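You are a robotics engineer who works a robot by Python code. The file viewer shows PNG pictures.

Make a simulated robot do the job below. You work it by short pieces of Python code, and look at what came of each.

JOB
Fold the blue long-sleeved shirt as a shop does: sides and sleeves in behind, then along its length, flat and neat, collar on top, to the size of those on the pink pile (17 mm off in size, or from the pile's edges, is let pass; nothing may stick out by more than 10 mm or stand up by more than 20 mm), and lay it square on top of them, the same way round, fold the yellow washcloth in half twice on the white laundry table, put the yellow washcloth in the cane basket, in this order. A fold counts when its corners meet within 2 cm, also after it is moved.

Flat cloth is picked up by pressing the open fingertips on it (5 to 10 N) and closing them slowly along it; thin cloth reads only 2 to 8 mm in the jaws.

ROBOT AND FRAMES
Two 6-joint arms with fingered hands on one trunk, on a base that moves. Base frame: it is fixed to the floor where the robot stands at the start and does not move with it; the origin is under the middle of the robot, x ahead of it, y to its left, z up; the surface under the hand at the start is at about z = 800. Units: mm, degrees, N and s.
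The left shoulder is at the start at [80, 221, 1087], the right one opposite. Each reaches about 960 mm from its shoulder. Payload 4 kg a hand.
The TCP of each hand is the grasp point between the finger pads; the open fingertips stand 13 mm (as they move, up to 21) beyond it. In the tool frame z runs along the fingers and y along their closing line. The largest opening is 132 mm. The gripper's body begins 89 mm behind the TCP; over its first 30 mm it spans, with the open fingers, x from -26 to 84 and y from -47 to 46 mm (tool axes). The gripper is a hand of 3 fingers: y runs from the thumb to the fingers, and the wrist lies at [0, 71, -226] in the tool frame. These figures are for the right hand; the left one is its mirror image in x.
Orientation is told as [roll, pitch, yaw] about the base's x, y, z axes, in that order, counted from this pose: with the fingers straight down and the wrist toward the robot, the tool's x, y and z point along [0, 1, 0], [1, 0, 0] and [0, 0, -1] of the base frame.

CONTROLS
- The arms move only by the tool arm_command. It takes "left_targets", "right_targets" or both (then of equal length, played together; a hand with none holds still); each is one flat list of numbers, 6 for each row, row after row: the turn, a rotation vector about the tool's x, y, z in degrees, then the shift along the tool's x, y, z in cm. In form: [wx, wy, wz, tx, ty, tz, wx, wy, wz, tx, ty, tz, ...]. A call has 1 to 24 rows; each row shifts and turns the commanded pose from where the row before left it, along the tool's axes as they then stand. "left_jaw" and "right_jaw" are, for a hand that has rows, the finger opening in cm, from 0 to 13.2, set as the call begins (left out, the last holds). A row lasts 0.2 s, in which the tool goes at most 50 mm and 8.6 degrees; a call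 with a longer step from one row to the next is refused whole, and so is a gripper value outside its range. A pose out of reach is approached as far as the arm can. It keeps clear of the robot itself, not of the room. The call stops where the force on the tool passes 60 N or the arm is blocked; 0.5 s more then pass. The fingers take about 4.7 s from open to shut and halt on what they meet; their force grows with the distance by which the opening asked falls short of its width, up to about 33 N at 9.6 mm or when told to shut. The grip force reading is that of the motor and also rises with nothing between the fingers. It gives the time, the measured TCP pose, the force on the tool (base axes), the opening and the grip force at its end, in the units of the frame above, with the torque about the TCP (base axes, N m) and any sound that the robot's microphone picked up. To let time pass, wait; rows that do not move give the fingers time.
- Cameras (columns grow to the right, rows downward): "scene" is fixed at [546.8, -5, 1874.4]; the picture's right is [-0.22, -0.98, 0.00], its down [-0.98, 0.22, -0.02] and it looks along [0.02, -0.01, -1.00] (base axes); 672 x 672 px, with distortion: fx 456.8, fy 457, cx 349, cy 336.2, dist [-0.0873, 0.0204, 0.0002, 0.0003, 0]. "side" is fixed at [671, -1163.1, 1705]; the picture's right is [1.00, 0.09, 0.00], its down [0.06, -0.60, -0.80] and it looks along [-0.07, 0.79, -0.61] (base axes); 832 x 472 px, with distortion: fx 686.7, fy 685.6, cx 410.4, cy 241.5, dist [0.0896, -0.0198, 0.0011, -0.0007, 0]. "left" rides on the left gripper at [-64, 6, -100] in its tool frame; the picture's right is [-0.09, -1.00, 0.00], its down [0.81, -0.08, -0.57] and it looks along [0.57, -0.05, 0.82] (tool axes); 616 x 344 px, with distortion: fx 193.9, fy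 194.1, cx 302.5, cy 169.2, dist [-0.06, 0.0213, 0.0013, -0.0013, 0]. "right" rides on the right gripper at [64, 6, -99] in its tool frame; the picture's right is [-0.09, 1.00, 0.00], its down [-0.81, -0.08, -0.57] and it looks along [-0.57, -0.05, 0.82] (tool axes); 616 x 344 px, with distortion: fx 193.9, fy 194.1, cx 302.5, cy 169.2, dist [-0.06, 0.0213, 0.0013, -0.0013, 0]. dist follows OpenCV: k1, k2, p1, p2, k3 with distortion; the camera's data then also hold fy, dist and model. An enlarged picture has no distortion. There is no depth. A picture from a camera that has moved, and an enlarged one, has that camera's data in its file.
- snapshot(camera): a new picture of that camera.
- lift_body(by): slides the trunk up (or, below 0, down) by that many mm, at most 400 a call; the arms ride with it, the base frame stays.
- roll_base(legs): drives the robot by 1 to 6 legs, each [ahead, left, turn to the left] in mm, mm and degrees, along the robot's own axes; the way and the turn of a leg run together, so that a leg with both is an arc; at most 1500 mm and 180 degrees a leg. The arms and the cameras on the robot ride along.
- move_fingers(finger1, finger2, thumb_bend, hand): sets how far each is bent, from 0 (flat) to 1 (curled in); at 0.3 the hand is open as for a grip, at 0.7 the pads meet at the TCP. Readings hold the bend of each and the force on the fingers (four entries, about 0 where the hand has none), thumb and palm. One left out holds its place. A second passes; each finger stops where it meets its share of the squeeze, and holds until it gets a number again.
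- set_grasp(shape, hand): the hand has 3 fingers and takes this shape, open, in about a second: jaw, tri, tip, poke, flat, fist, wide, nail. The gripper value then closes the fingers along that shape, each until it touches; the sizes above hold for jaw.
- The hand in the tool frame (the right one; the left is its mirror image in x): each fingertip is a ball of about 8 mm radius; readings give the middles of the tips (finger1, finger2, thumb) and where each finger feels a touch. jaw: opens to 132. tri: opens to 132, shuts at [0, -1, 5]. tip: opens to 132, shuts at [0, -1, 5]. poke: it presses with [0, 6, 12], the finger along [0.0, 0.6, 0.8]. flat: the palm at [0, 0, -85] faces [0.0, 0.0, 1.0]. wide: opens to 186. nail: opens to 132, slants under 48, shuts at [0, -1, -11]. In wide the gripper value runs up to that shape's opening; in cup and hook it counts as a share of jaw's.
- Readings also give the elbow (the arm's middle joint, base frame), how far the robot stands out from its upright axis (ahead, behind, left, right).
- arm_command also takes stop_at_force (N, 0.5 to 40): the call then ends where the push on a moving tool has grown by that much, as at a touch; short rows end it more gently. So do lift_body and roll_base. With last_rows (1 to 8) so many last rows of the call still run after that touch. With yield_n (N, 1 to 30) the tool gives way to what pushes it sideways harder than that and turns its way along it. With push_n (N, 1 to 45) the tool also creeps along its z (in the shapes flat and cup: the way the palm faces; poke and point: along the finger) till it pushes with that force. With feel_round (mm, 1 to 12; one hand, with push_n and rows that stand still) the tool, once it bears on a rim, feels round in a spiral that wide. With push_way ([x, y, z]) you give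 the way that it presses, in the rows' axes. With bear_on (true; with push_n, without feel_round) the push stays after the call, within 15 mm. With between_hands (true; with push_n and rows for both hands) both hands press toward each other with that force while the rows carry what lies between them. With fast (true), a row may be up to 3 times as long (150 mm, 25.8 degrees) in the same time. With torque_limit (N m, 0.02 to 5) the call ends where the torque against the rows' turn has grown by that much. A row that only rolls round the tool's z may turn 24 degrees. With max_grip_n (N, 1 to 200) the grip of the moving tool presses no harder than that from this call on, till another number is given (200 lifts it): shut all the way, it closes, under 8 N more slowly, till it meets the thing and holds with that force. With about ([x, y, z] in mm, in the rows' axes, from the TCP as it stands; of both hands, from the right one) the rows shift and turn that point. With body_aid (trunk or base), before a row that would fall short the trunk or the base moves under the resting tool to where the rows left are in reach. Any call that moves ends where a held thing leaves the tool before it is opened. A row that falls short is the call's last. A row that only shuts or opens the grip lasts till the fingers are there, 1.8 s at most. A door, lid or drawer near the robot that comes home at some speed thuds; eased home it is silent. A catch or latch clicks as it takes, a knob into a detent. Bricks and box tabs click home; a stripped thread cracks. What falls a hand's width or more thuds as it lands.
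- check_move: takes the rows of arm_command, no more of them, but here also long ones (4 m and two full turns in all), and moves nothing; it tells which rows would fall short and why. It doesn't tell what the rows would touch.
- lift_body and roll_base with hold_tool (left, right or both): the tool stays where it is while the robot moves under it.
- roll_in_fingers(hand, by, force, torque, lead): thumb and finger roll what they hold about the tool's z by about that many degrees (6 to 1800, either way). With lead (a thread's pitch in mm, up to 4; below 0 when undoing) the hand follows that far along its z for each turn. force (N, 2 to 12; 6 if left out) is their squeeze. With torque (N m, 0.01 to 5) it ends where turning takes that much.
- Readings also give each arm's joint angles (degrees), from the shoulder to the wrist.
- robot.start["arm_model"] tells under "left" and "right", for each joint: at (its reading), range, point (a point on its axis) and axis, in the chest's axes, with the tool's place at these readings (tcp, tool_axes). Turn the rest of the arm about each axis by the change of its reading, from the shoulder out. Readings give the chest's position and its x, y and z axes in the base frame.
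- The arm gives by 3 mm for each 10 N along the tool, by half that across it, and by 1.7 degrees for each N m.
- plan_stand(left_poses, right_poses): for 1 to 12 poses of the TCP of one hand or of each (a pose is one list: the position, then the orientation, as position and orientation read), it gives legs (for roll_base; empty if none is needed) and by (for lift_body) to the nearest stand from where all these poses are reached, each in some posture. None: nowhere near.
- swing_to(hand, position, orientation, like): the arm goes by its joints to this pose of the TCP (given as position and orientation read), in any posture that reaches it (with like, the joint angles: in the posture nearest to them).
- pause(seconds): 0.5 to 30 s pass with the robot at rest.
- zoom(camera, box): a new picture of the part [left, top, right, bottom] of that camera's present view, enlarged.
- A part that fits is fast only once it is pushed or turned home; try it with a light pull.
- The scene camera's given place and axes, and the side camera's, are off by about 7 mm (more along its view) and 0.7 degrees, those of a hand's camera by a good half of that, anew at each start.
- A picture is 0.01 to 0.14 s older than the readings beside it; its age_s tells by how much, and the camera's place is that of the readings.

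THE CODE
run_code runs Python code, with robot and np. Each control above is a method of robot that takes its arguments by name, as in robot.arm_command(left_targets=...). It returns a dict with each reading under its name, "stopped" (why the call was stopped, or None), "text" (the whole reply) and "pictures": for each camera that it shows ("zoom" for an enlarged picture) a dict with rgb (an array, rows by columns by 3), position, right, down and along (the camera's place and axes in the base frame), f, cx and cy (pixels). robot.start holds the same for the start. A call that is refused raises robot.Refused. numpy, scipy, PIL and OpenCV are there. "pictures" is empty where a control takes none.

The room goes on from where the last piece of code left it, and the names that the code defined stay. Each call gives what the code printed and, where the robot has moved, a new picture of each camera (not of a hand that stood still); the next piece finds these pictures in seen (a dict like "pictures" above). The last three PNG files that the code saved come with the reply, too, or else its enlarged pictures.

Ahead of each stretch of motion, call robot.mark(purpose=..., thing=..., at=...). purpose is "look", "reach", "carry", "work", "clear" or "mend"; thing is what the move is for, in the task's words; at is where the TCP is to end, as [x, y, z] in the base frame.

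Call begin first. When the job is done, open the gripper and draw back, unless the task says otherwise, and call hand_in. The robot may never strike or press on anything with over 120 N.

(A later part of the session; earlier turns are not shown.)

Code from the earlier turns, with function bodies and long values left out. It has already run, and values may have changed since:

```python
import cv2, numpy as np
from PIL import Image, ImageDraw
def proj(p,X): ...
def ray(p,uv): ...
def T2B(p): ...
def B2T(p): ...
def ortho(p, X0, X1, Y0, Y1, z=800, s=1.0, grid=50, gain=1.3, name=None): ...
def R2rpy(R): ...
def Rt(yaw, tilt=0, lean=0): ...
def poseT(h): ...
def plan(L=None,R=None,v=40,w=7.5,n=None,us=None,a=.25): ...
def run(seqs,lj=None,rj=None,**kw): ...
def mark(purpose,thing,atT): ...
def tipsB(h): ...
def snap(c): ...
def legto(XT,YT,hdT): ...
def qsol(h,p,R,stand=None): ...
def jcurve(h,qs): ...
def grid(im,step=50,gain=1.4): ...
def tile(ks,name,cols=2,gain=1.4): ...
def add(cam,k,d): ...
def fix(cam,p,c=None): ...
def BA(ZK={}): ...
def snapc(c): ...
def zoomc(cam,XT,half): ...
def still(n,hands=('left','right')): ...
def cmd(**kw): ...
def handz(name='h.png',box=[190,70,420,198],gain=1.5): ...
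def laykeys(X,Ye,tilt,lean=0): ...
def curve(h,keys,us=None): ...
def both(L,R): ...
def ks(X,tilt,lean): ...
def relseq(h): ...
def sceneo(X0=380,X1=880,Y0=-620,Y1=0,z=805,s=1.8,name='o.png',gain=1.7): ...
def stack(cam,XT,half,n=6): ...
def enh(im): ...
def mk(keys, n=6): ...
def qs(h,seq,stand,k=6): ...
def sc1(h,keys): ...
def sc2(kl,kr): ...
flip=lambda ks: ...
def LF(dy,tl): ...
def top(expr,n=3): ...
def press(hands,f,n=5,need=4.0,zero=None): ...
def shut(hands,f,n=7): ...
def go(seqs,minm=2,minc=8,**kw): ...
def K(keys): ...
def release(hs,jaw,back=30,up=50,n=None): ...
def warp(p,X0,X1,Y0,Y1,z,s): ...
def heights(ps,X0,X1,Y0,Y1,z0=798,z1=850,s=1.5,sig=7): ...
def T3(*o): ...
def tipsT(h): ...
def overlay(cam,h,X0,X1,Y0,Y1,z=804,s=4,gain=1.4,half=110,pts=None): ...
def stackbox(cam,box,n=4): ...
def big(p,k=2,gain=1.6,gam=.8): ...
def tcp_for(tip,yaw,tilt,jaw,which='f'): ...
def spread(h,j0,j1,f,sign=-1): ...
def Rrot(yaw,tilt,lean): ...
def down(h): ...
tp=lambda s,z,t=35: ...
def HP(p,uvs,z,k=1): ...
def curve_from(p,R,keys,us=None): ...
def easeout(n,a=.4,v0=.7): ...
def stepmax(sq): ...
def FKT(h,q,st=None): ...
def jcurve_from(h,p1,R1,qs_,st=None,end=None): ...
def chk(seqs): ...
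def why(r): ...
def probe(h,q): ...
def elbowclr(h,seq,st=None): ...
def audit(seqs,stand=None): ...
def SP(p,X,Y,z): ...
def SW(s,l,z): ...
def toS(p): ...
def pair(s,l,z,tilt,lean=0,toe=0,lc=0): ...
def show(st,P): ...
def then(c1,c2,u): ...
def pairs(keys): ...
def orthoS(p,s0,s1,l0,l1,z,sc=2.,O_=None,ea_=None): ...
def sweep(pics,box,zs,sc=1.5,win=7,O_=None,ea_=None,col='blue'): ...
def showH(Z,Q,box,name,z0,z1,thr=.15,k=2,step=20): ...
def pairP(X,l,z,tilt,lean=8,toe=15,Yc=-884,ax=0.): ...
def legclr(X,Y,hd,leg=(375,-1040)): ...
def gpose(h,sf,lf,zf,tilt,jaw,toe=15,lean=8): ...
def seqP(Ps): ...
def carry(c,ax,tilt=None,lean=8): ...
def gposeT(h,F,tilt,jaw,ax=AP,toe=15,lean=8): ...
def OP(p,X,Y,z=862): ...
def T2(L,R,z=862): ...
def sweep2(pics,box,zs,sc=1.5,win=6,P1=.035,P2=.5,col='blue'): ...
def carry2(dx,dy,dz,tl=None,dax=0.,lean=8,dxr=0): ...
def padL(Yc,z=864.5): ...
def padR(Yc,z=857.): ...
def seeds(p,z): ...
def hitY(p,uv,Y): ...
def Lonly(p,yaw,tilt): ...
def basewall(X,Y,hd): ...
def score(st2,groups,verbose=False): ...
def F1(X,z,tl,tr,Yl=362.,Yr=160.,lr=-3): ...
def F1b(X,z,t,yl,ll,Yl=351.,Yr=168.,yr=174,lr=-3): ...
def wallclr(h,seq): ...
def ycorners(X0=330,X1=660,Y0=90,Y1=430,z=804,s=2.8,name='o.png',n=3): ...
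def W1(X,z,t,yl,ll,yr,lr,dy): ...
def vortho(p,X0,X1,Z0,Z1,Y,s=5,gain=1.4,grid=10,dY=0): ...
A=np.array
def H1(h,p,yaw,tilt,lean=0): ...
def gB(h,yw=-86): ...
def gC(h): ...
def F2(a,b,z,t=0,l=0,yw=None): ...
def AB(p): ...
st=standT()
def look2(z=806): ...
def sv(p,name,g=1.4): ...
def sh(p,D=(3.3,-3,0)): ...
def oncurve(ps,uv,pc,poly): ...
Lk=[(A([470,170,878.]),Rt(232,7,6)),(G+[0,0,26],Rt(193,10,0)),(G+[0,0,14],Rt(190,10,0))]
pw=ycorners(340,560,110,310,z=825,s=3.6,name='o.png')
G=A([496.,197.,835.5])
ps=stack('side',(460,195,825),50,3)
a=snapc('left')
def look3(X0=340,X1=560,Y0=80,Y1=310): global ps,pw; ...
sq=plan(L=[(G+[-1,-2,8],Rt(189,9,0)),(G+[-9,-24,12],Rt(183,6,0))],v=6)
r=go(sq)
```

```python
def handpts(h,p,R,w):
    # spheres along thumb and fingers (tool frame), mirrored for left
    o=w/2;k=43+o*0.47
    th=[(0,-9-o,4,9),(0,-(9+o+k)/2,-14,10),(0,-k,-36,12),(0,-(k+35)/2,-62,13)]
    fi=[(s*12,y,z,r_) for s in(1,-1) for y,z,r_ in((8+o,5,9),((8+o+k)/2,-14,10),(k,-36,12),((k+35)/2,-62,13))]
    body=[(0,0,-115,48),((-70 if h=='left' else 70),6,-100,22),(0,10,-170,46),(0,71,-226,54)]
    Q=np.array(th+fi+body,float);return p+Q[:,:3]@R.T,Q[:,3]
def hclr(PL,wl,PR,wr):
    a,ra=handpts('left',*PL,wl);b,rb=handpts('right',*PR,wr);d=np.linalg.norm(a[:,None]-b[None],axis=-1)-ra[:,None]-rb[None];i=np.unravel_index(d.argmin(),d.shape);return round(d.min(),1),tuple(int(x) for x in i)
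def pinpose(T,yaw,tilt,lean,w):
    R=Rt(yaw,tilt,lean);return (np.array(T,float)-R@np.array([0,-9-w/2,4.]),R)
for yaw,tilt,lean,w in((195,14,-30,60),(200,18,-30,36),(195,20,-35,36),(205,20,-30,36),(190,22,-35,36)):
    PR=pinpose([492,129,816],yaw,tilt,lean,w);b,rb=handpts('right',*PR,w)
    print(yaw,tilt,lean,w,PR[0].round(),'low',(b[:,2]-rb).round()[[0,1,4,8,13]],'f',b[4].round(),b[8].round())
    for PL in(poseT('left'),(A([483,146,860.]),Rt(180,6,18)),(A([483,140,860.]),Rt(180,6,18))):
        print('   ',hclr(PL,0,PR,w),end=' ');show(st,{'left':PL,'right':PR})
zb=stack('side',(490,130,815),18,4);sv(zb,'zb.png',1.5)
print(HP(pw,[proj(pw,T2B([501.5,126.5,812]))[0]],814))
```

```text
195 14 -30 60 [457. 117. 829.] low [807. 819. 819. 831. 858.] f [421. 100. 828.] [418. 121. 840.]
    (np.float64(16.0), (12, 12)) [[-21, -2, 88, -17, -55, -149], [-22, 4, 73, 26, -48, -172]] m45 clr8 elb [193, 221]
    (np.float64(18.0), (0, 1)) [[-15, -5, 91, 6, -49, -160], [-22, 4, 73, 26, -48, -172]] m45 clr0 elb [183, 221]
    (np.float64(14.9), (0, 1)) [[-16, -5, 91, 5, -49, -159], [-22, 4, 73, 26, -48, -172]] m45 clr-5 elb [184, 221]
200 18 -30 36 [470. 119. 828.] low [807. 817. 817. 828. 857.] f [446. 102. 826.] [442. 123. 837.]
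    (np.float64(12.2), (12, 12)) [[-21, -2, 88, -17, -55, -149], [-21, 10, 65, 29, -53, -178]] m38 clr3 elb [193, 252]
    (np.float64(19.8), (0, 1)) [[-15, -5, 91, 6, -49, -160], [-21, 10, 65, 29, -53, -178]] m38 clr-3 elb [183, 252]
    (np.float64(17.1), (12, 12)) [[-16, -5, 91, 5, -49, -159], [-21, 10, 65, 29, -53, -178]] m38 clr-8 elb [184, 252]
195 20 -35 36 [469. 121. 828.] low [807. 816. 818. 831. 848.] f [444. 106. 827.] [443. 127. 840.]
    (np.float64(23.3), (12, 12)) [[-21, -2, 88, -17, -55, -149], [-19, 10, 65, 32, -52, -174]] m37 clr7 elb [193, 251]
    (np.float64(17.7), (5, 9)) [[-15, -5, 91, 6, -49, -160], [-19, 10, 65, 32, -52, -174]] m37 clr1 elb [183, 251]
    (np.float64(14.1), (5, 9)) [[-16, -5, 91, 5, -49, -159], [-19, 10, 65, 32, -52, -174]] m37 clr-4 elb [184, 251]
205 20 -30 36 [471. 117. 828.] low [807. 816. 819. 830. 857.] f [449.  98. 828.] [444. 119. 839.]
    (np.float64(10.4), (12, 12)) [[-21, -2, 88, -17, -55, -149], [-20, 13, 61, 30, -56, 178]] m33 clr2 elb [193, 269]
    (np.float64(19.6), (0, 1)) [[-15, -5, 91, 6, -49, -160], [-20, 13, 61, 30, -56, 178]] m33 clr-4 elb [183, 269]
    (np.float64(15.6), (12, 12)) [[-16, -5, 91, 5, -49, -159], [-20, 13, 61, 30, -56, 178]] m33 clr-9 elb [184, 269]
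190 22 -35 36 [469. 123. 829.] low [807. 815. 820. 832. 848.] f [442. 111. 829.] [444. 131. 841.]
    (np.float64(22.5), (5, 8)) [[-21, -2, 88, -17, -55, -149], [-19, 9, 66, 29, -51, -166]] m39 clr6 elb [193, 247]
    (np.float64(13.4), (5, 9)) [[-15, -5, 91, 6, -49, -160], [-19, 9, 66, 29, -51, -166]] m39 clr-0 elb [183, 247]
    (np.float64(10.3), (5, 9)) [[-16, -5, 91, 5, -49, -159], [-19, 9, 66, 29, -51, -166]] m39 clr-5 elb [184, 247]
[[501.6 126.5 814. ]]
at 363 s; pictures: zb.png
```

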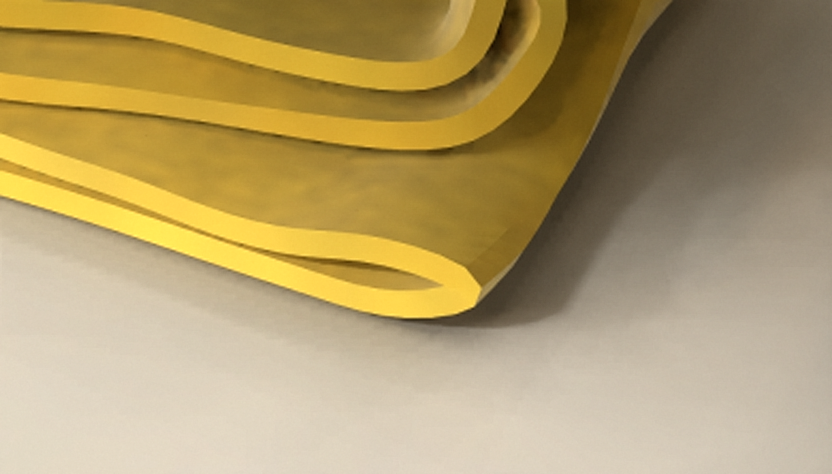

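```python
PLs=[poseT('left'),(A([484,152,860.]),Rt(180,6,20)),(A([483,141,860.]),Rt(179,6,20))]
edge=np.linspace([470,124,845],[378,135,822],12)
res=[]
for yaw in(175,180,185,190,195):
  for tilt in(8,12,16,20):
    for lean in(-28,-33,-38):
      for w in(70,100):
        PR=pinpose([492,129,816],yaw,tilt,lean,w);b,rb=handpts('right',*PR,w)
        q=qsol('right',*PR,st)
        if q[5]>0 or q[5]<-167: continue
        low=(b[1:,2]-rb[1:]).min()-801;ec=(np.linalg.norm(b[4:12,None]-edge[None],axis=-1)-rb[4:12,None]).min()
        hc=min(hclr(PL,0,PR,w)[0] for PL in PLs)
        res.append((min(low,ec,hc),low,ec,hc,yaw,tilt,lean,w,q[5]))
res.sort(key=lambda x:-x[0])
for r_ in res[:10]: print(np.round(r_))
```

```text
[  17.   17.   20.   17.  180.   20.  -38.  100. -152.]
[  17.   17.   25.   17.  185.   20.  -38.  100. -160.]
[  17.   17.   17.   17.  175.   20.  -38.  100. -143.]
[  16.   17.   31.   16.  190.   20.  -38.  100. -167.]
[  16.   18.   21.   16.  185.   16.  -38.  100. -162.]
[  16.   18.   17.   16.  175.   20.  -33.  100. -140.]
[  16.   18.   21.   16.  180.   20.  -33.  100. -149.]
[  15.   18.   15.   16.  185.   12.  -38.  100. -164.]
[  15.   18.   26.   15.  185.   20.  -33.  100. -156.]
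[  15.   18.   30.   15.  190.   20.  -33.  100. -163.]
at 363 s; pictures: none, as the robot has not moved
```

```python
WP=90
Pp=pinpose([491,129.5,816],185,18,-35,WP);Rp=Pp[1]
Rk=[(A([462,20,885.]),Rt(160,-2,-33)),(Pp[0]+[0,-28,26],Rp),(Pp[0]+[0,-3,13],Rp)]
print(R2rpy(poseT('right')[1]),R2rpy(Rk[0][1]),R2rpy(Rp),Pp[0])
sq=plan(R=Rk,v=28,w=7.5)
audit(sq);qs('right',sq['right'],st,3)
print([hclr(poseT('left'),0,P,WP)[0] for P in sq['right']]);print([int((lambda b:(b[0][:,2]-b[1]).min())(handpts('right',*P,WP))) for P in sq['right']])
chk(sq);
```

```text
[-25.3 -15.2 127.6] [-33.   2. 160.] [ -35.  -18. -175.] [441.  122.8 835.8]
rows 14 right m29(sing@6) clr 13
   elbow-column {'right': 141}
    [0, -14, 104, -10, -57, -114]    [-8, -16, 104, -9, -46, -118]    [-16, -18, 101, -3, -32, -132]    [-16, -8, 92, 20, -48, -155]    [-20, -1, 81, 24, -50, -158]
[np.float64(170.4), np.float64(162.2), np.float64(149.7), np.float64(135.4), np.float64(118.8), np.float64(103.4), np.float64(90.7), np.float64(81.6), np.float64(75.7), np.float64(70.3), np.float64(50.4), np.float64(33.4), np.float64(23.9), np.float64(21.1)]
[865, 866, 868, 870, 871, 868, 863, 864, 857, 847, 836, 828, 822, 820]
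every row is in reach
right fingertips at the last pose, as now bent (base frame): [[428.0, 13.0, 846.0], [435.0, 32.0, 859.0], [481.0, 15.0, 837.0]]
at 363 s; pictures: scene, side
```

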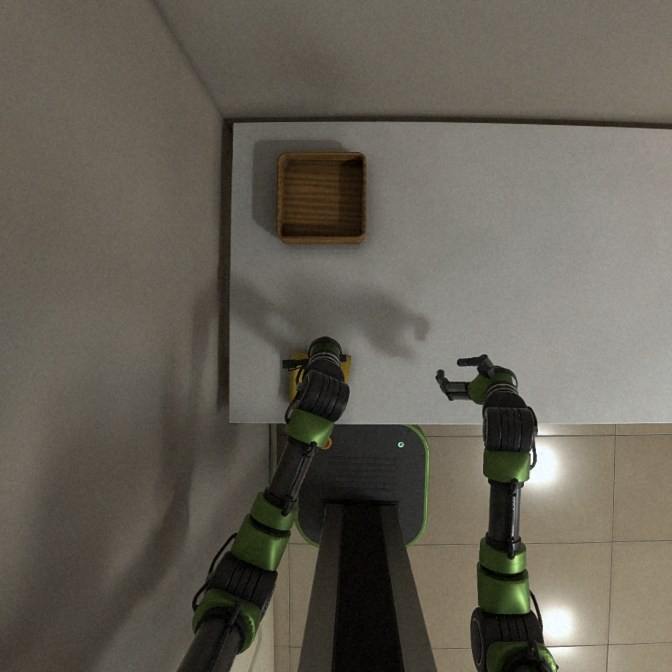

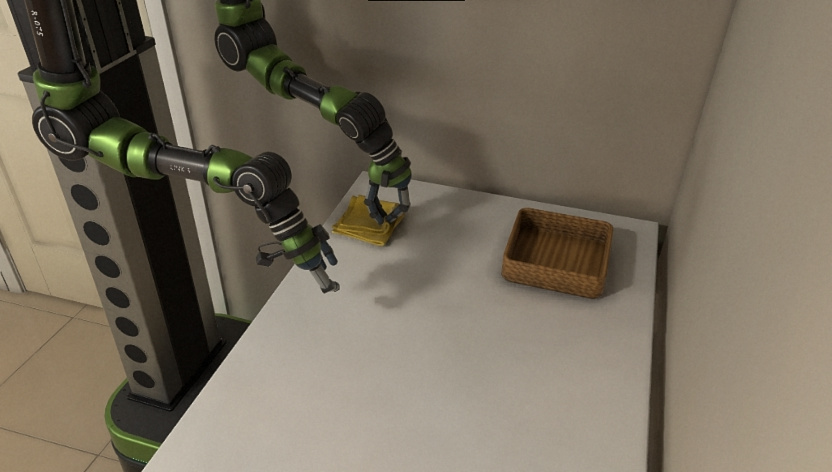

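```python
mark('mend','yellow washcloth',Pp[0])
r=go(sq,rj=WP,minc=0);why(r);print(tipsT('right').round(1))
ps=stack('side',(470,150,825),40,3);sv(ps,'side.png',1.6)
a=snapc('right');Image.fromarray(np.clip(a['rgb']*1.3,0,255).astype(np.uint8)).resize((1232,688),Image.LANCZOS).save('h.png')
pw=ycorners(400,560,70,230,z=812,s=4.5,name='o.png')
```

```text
rows 14 right m29(sing@6) clr 13
   elbow-column {'right': 141}
left t 366.5 [486.3 173.4 847.6] rpy [   0.2   -6.  -176.9] F [-1.  -0.3  1. ] w 0.0 g 10.4 q [ -21.   -3.   89.  -16.  -56. -149.]
right t 366.5 [440.  119.1 848.3] rpy [ -35.  -18. -175.] F [ 1.4 -0.3  1.1] w 90.6 g 0.1 q [ -21.   -1.   81.   24.  -50. -157.]
!! stops so far: 1
[[387.2 108.1 853.3]
 [389.2 127.5 868.3]
 [490.  126.  828.4]]
at 366 s; pictures: scene, right, side, side.png, h.png, o.png
```

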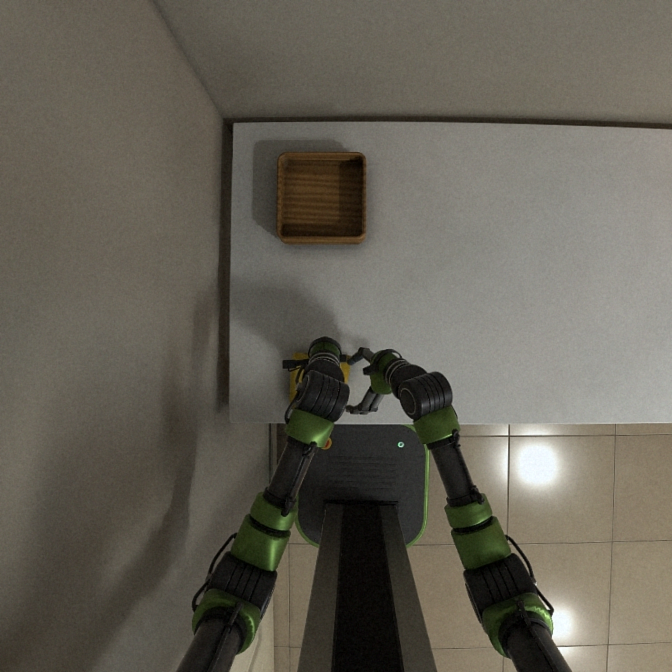

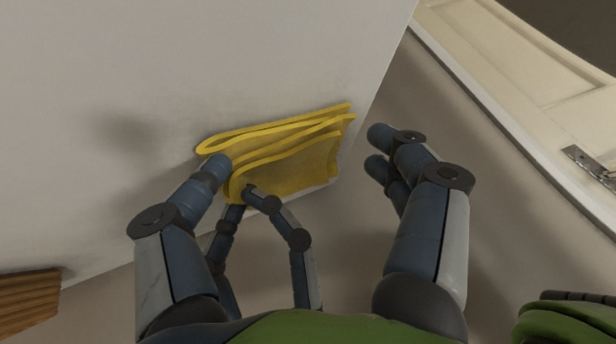

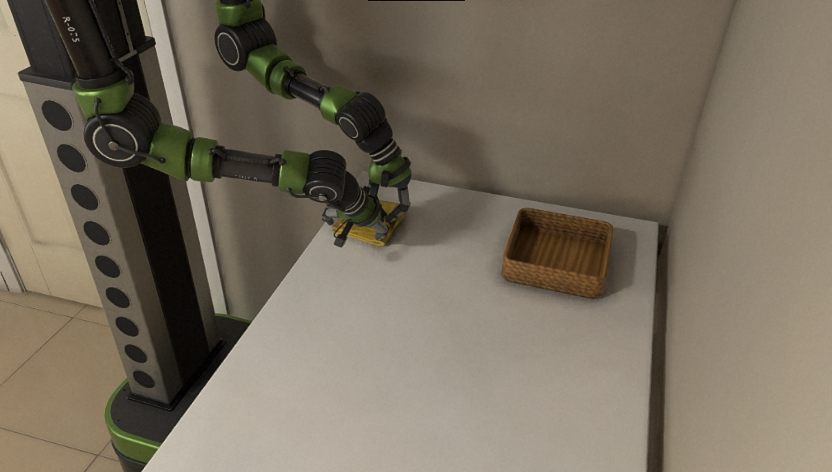

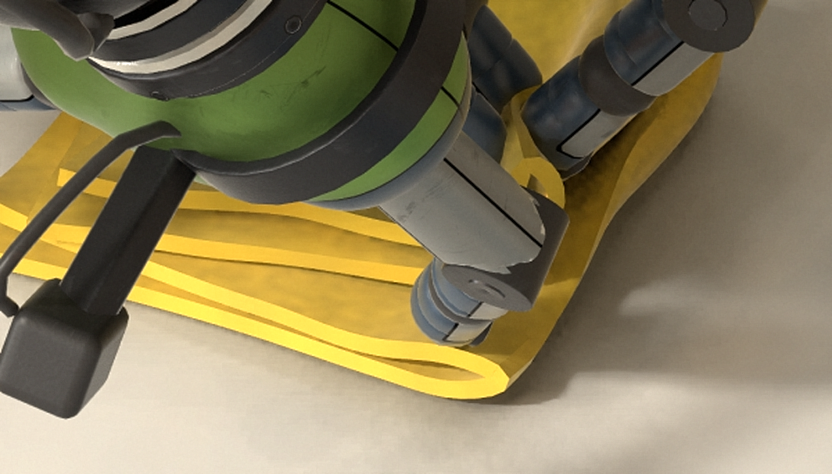

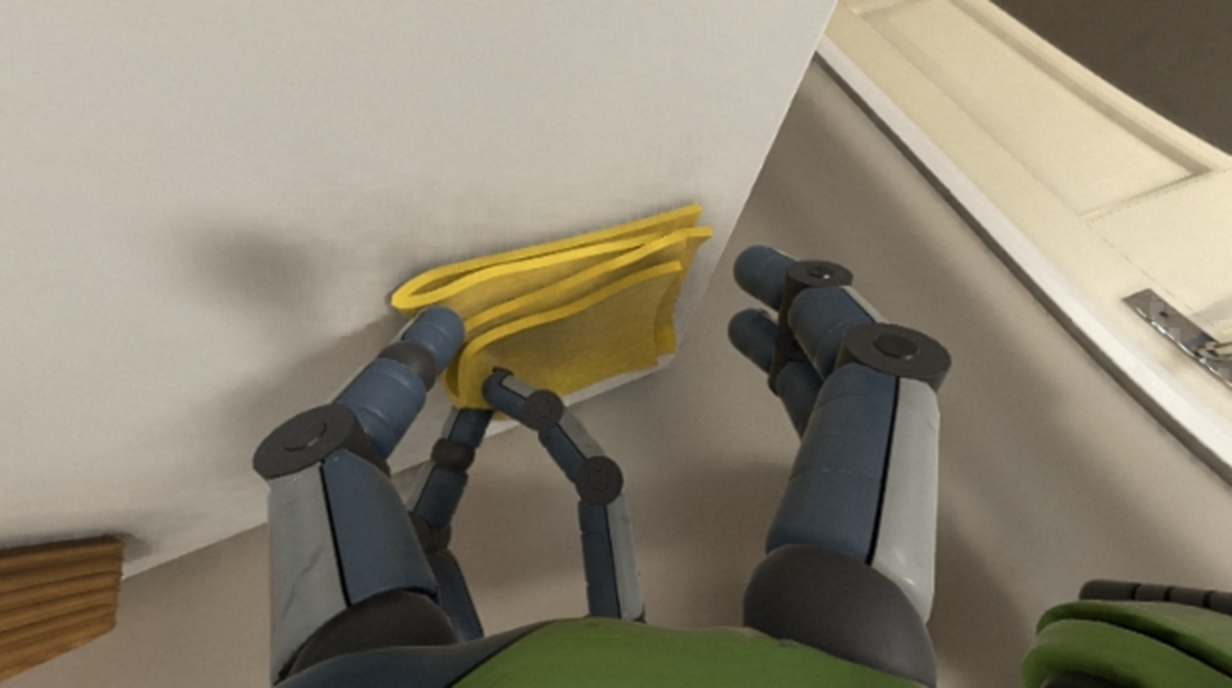

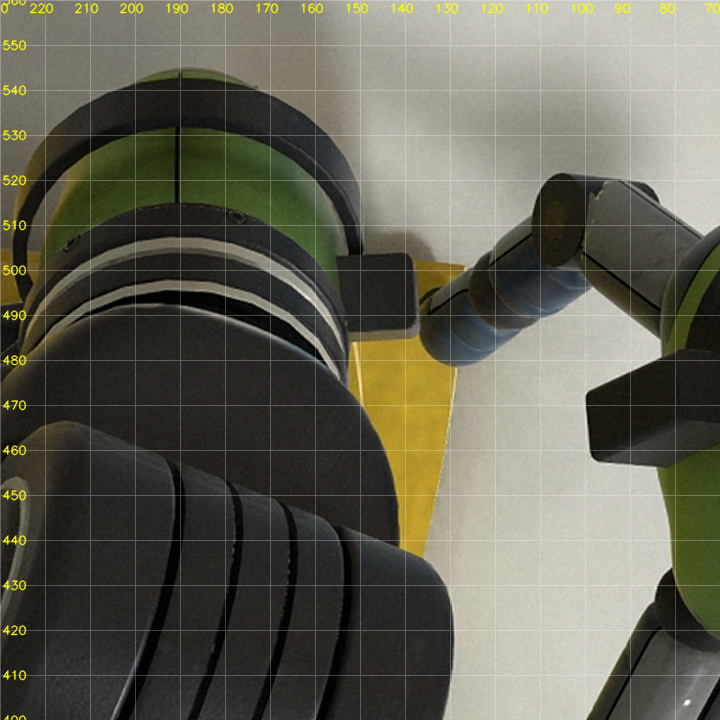

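```python
p,R=poseT('right')
sq={'right':[(p+d,Rp) for d in([1,3,-2],[1,5.5,-5],[1,5.5,-8],[1,5.5,-10.5],[1,5.5,-12.5],[1,5.5,-14],[1,5.5,-15.5],[1,5.5,-17])]}
r=run(sq,stop_at_force=4);why(r);print(tipsT('right').round(1))
a=snapc('right');Image.fromarray(np.clip(a['rgb']*1.3,0,255).astype(np.uint8)).resize((1232,688),Image.LANCZOS).save('h.png')
```

```text
STOPPED stopped in row 8 (right hand): the force on the tool changed by as much as was asked; the commanded pose now lies on the row's line, as far along as the tool got
left t 368.7 [486.7 173.3 847.6] rpy [   0.2   -6.  -176.8] F [-1.1 -0.6  1.1] w 0.0 g 9.9 q [ -21.   -3.   89.  -16.  -56. -149.]
right t 368.7 [442.5 125.2 835. ] rpy [ -35.1  -17.4 -175.2] F [ 1.4 -0.4  3.6] w 89.6 g 0.1 q [ -22.   -0.   78.   25.  -46. -158.]
!! stops so far: 1
!! stopped in row 8 (right hand): the force on the tool changed by as much as was asked; the commanded pose now lies on the row's line, as far along as the tool got
[[389.6 114.3 839.4]
 [391.5 133.7 854.5]
 [491.9 131.7 816.2]]
at 369 s; pictures: scene, right, side, h.png
```

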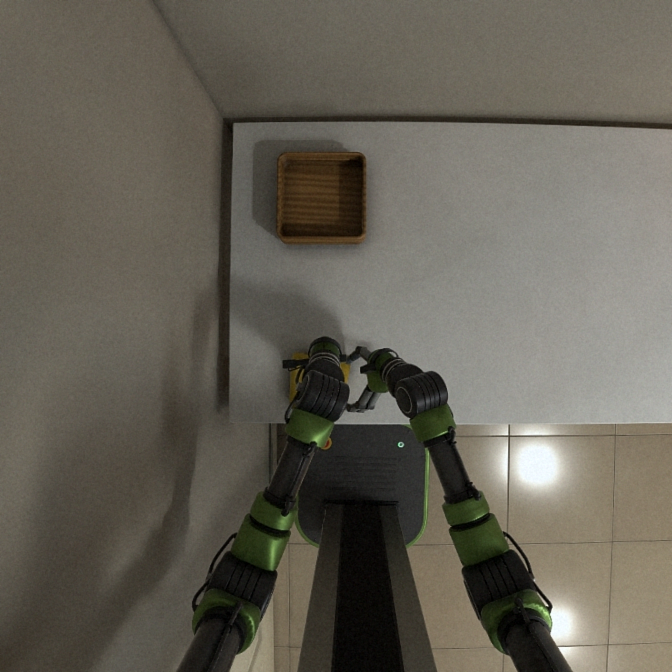

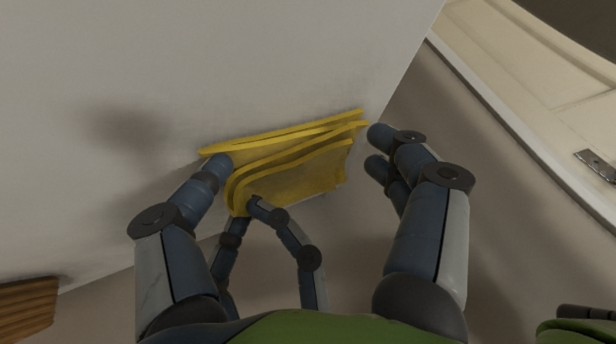

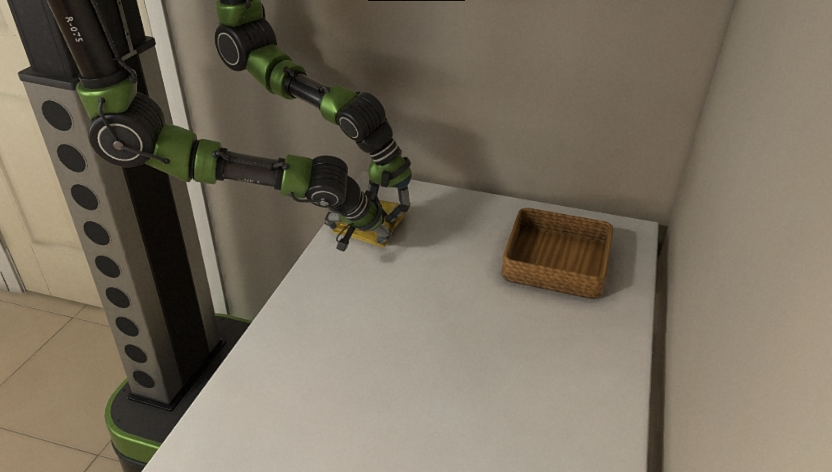

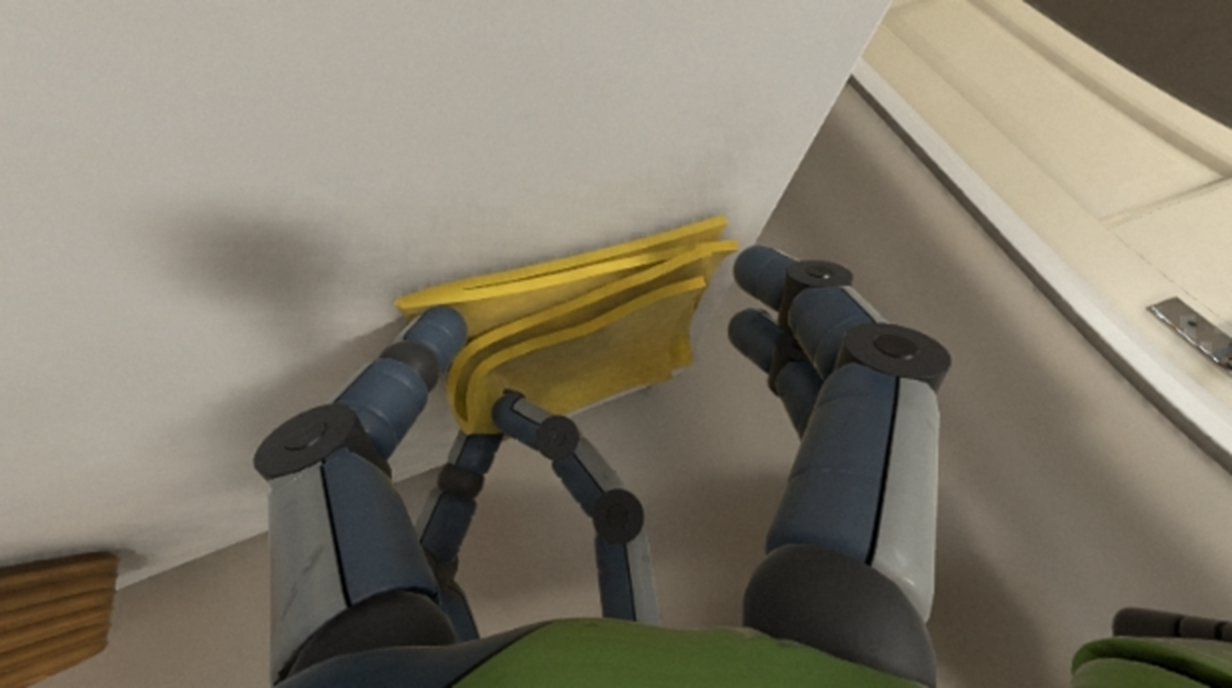

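```python
Lk=[(A([485.5,167,857.]),Rt(182,6,12)),(A([484,146,860.]),Rt(179,6,20))]
sq=plan(L=Lk,v=6,w=4)
print([hclr(P,0,poseT('right'),WP)[0] for P in sq['left']]);qs('left',sq['left'],st,2)
r=go(sq,minc=-15);why(r)
def look4():
    global pw,ps
    pw=ycorners(340,560,80,310,z=812,s=3.6,name='o.png')
    ps=stack('side',(470,190,825),52,3);sv(ps,'side.png',1.6)
    a=snapc('left');b=snapc('right');Image.fromarray(np.clip(np.vstack([a['rgb'],b['rgb']])*1.3,0,255).astype(np.uint8)).resize((1078,1204),Image.LANCZOS).save('h.png')
look4()
```

```text
[np.float64(24.9), np.float64(25.7), np.float64(26.8), np.float64(28.0), np.float64(28.9), np.float64(29.5), np.float64(29.7), np.float64(28.4), np.float64(24.5), np.float64(20.6), np.float64(18.3), np.float64(17.6)]
    [-21, -3, 88, -16, -55, -150]    [-19, -3, 90, -12, -54, -152]    [-17, -4, 91, -7, -52, -154]    [-15, -5, 92, -1, -51, -157]    [-14, -5, 92, 6, -49, -161]    [-13, -5, 91, 10, -48, -163]
rows 12 left m45(sing@11) clr 4
   elbow-column {'left': 182}
left t 371.6 [483.7 146.4 860. ] rpy [ 20.1  -5.8 179. ] F [-1.6 -0.3  1.3] w 0.0 g 9.9 q [ -13.   -6.   92.   10.  -48. -164.]
right t 371.6 [442.  125.2 835.2] rpy [ -35.1  -17.5 -175.1] F [ 0.9 -0.4  3.4] w 90.2 g 0.0 q [ -22.   -0.   78.   25.  -46. -158.]
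!! stops so far: 1
at 372 s; pictures: scene, left, side, o.png, side.png, h.png
```

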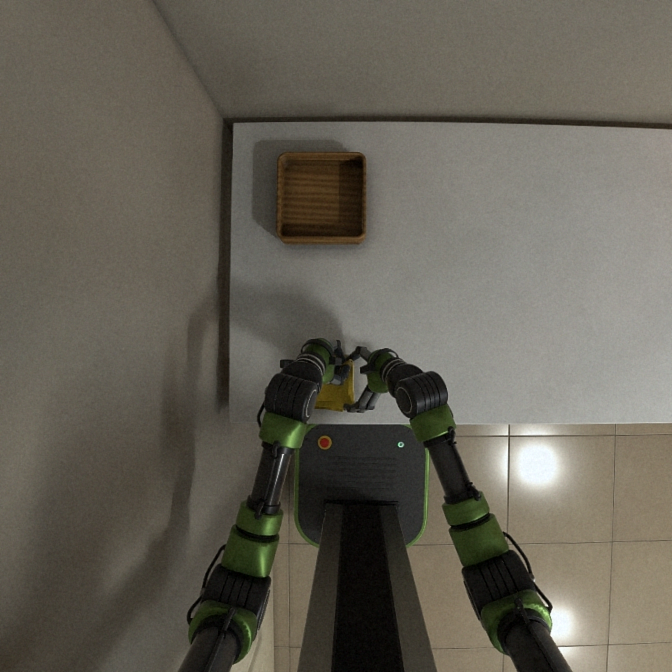

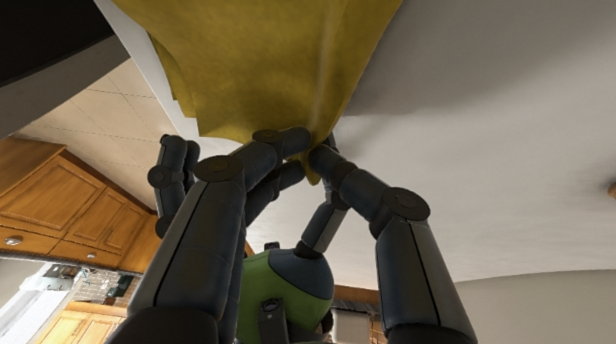

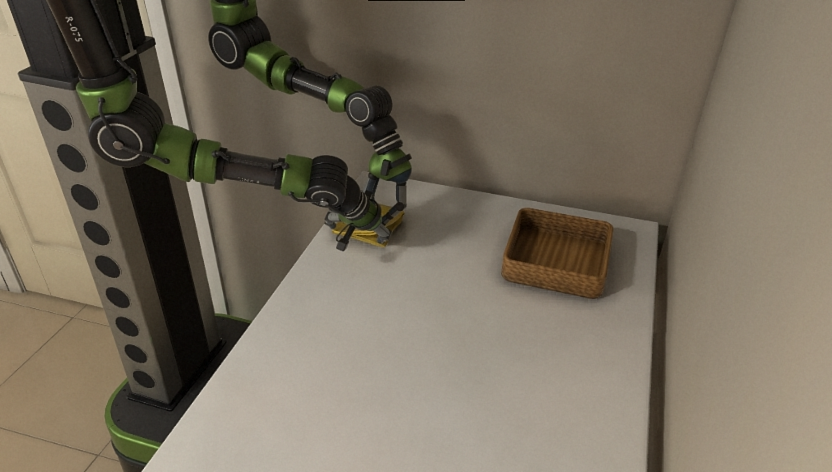

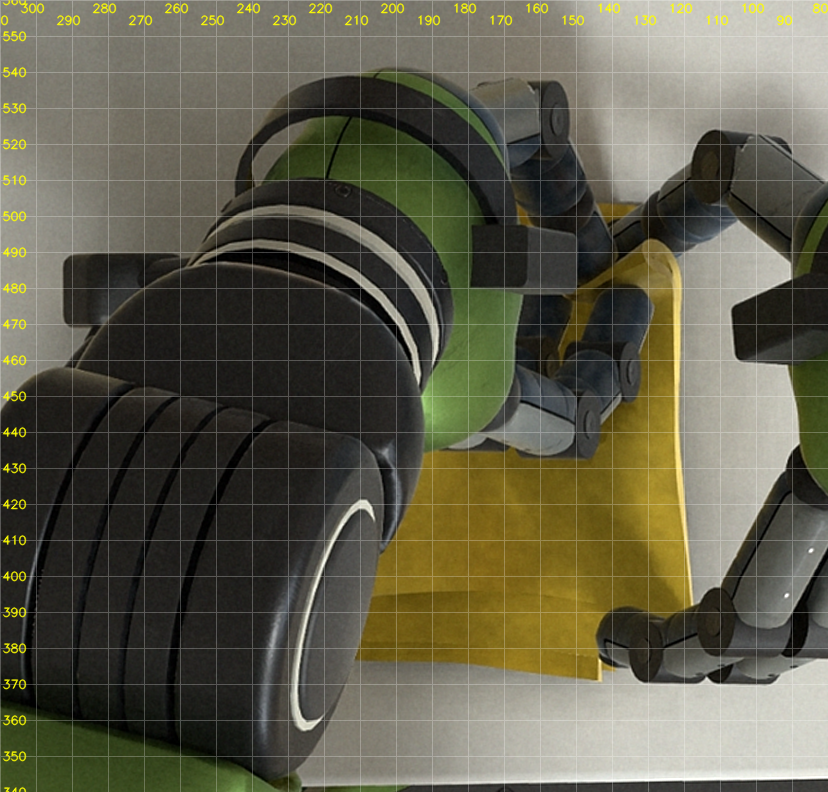

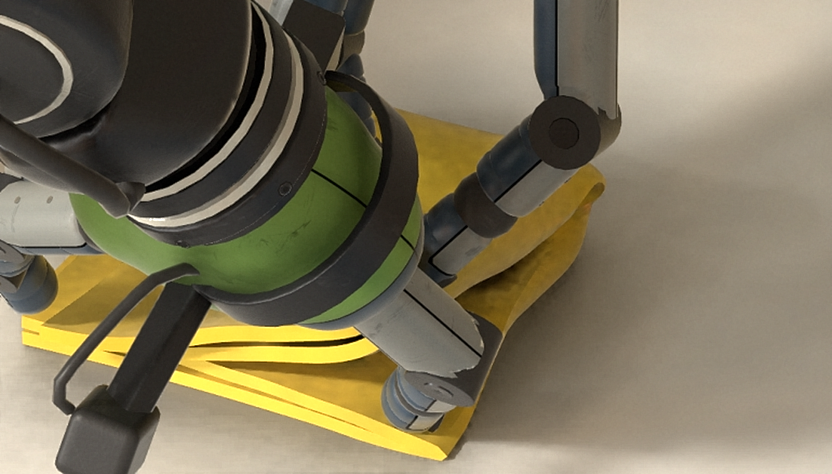

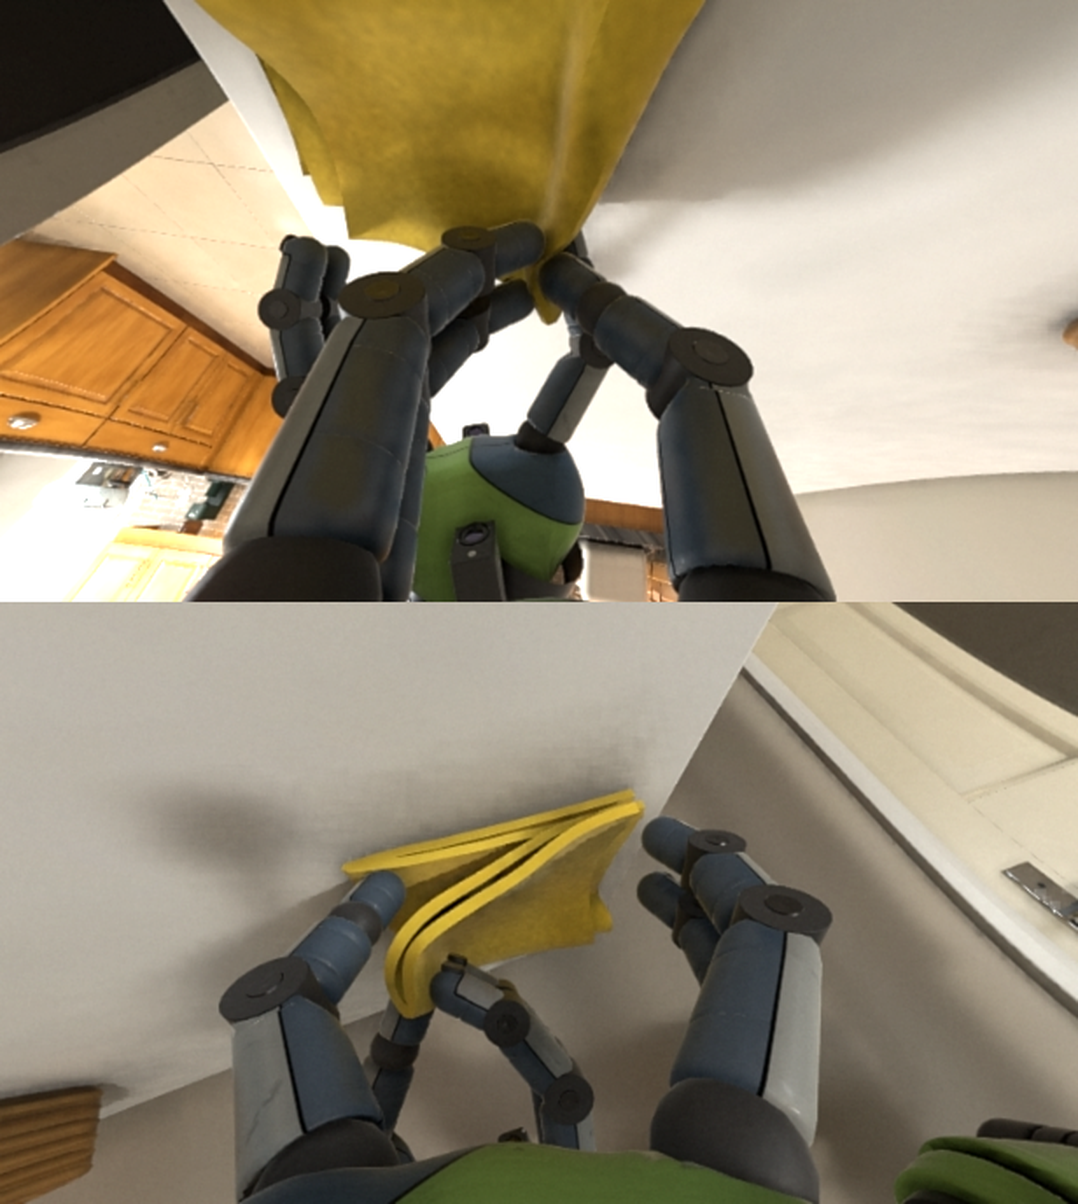

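```python
zs=stack('side',(500,215,825),26,4);sv(zs,'zs.png',1.7)
for X in(495,505,515):
    d=ray(ps,[(600,185)])[0];o=B2T(ps['position']);dT=B2T(d);t=(X-o[0])/dT[0];print(X,(o+dT*t).round())
zr=stack('right',(430,140,820),100,3);Image.fromarray(np.clip(zr['rgb']*1.3,0,255).astype(np.uint8)).resize((1232,692),Image.LANCZOS).save('zr.png')
zc=stack('scene',(400,170,820),24,4);sv(zc,'zc.png',1.7)
```

```text
495 [495. 276. 794.]
505 [505. 246. 815.]
515 [515. 216. 837.]
at 372 s; pictures: zs.png, zr.png, zc.png
```

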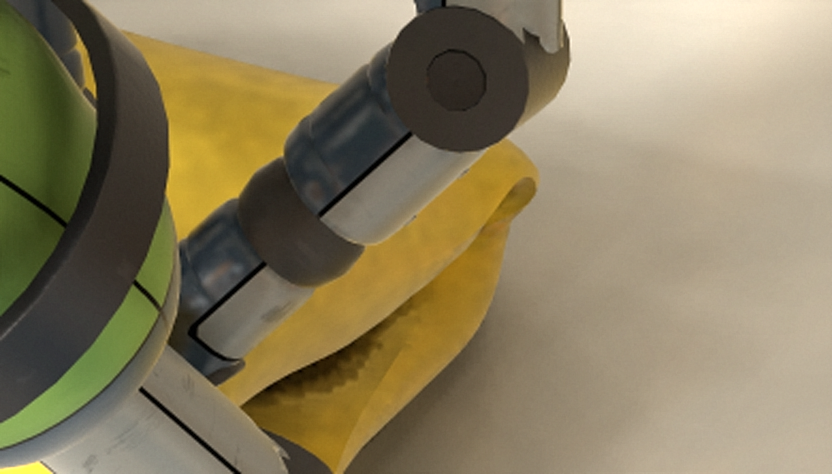

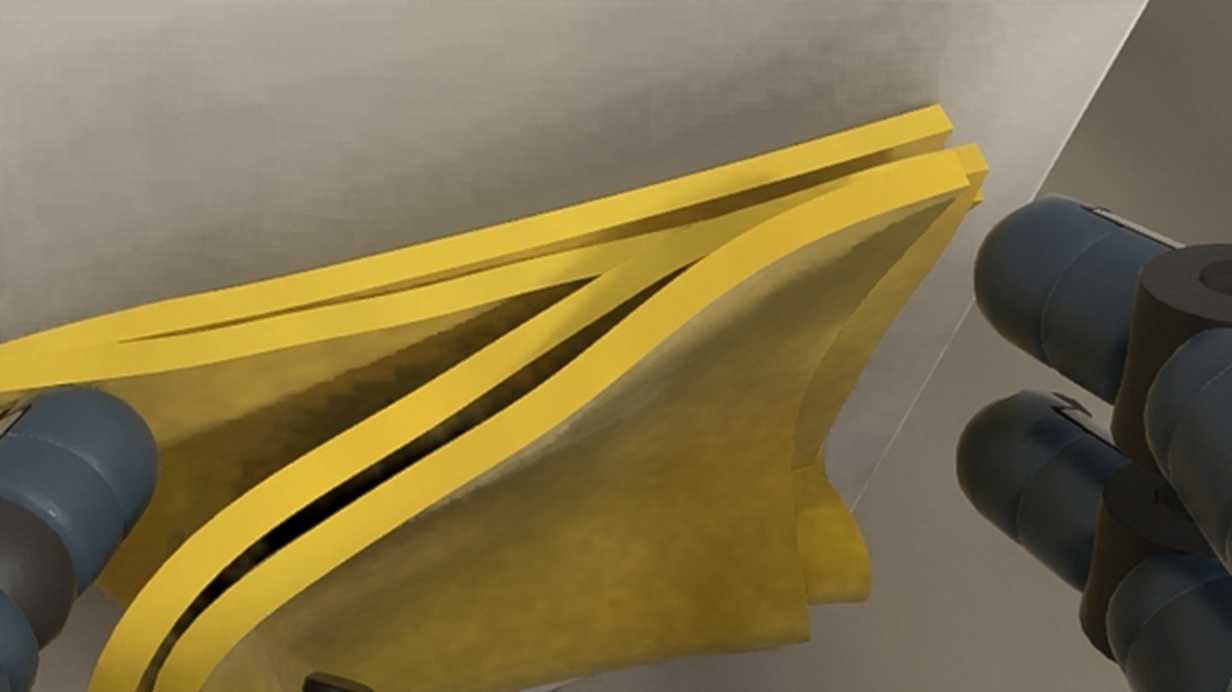

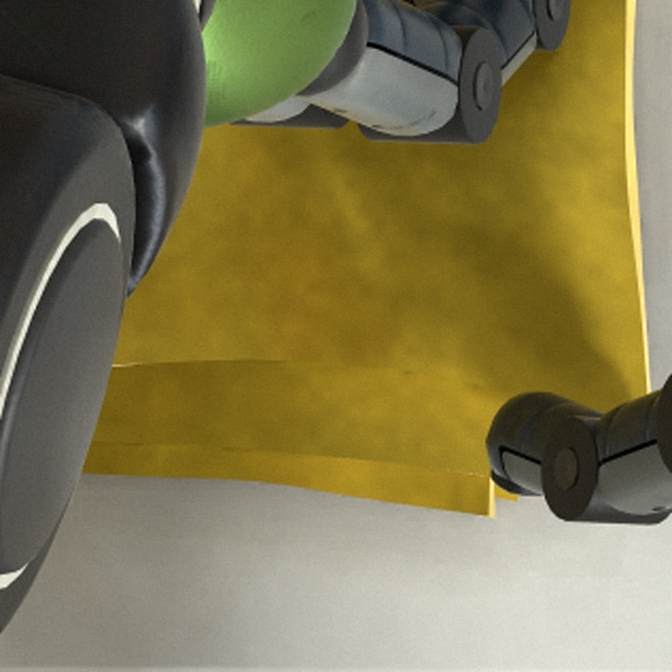

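```python
zs=stack('side',(385,130,810),14,4);sv(zs,'zs.png',1.3)
zr2=stack('right',(382,128,808),32,3);sv(zr2,'zr.png',1.3)
zl=stack('left',(385,140,812),50,3);sv(zl,'zl.png',1.5)
```

```text
at 372 s; pictures: zs.png, zr.png, zl.png
```

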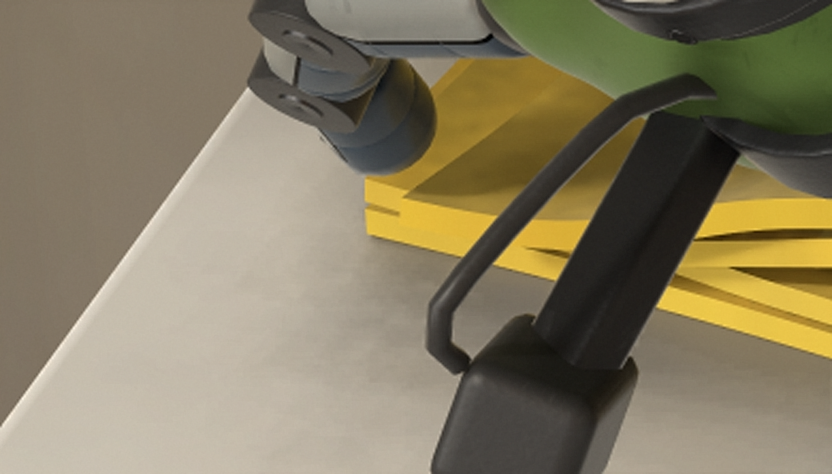

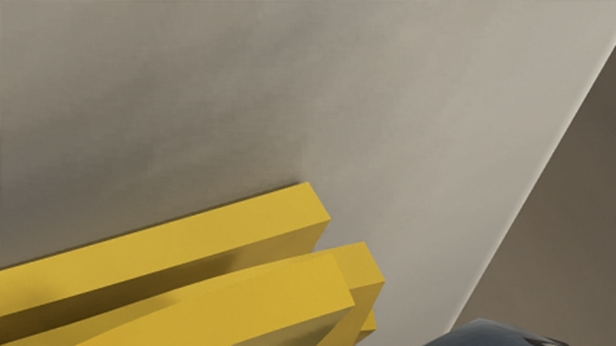

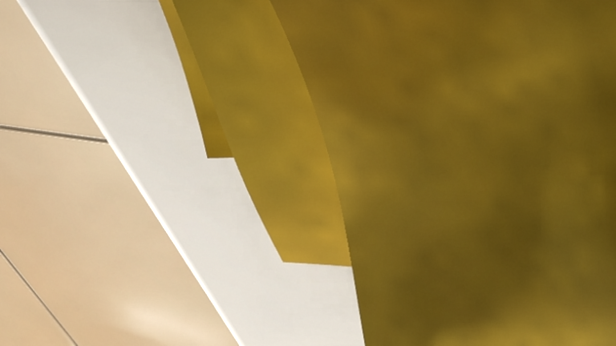

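```python
print('bot',T3((sh(zs),(367,222)),(zr2,(318,200))))
print('inner',T3((sh(zs),(365,190)),(zr2,(374,261))),T3((zl,(283,262)),(zr2,(384,281))))
print('outer',T3((sh(zs),(402,212)),(zr2,(342,278))))
print('2nd',T3((zl,(207,158)),(zr2,(375,329))))
zl2=stack('left',(400,125,818),90,3);sv(zl2,'zl.png',1.5)
```

```text
bot (array([378.8, 131.3, 807.3]), np.float64(1.0))
inner (array([382.6, 123.4, 819.1]), np.float64(1.0)) (array([379.5, 129.7, 818.4]), np.float64(0.1))
outer (array([394.5, 109.9, 827.4]), np.float64(0.8))
2nd (array([373.7, 143.4, 815.2]), np.float64(0.1))
at 372 s; pictures: zl.png
```

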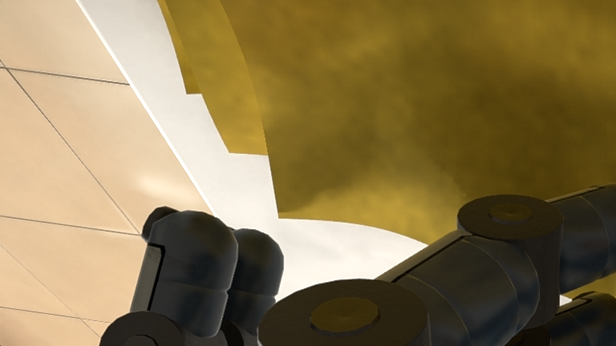

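```python
print('outer',T3((zl2,(278,217)),(zr2,(354,303))))
print('bot',HP(zr2,[(307,182)],800.5),HP(zr2,[(330,219)],804))
for nm,uv in(('edge mid',(340,222)),('edge',(420,243))): print(nm,HP(zl2,[uv],835))
zl3=snapc('left');ortho(zl3,350,520,90,260,z=820,s=4,grid=10,gain=1.5,name='o.png');
```

```text
outer (array([390.8, 117.3, 826.1]), np.float64(0.1))
bot [[373.9 140.3 800.5]] [[372.9 141.8 804. ]]
edge mid [[414.2 129.3 835. ]]
edge [[432.6 126.2 835. ]]
at 372 s; pictures: o.png
```

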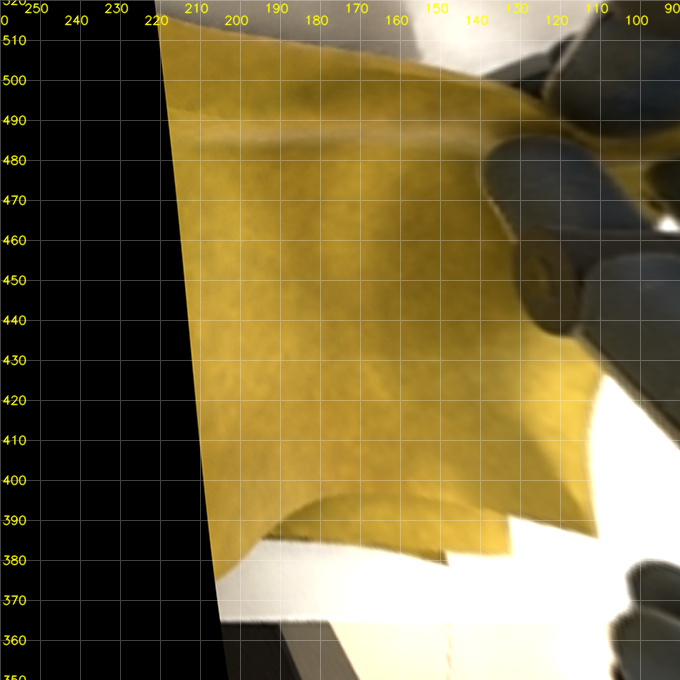

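```python
Lk=[(A([481,150,846.]),Rt(176,4,14))]
sq=plan(L=Lk,v=5,w=3)
print([hclr(P,0,poseT('right'),WP)[0] for P in sq['left']]);qs('left',sq['left'],st,2)
r=go(sq,minc=-15);why(r)
look4()
```

```text
[np.float64(16.4), np.float64(14.5), np.float64(13.2), np.float64(12.7)]
    [-14, -6, 91, 9, -48, -164]    [-15, -6, 90, 5, -46, -164]
rows 4 left m43(sing@3) clr -3
   elbow-column {'left': 182}
left t 373.1 [481.2 149.5 845.7] rpy [ 13.9  -4.1 176.1] F [-1.7 -0.6  1.6] w 0.0 g 10.0 q [ -16.   -6.   90.    4.  -46. -164.]
right t 373.1 [442.1 125.2 835.1] rpy [ -35.1  -17.5 -175.1] F [ 1.  -0.5  3.3] w 90.2 g 0.0 q [ -22.   -0.   78.   25.  -46. -158.]
!! stops so far: 1
at 373 s; pictures: scene, left, side, o.png, side.png, h.png
```

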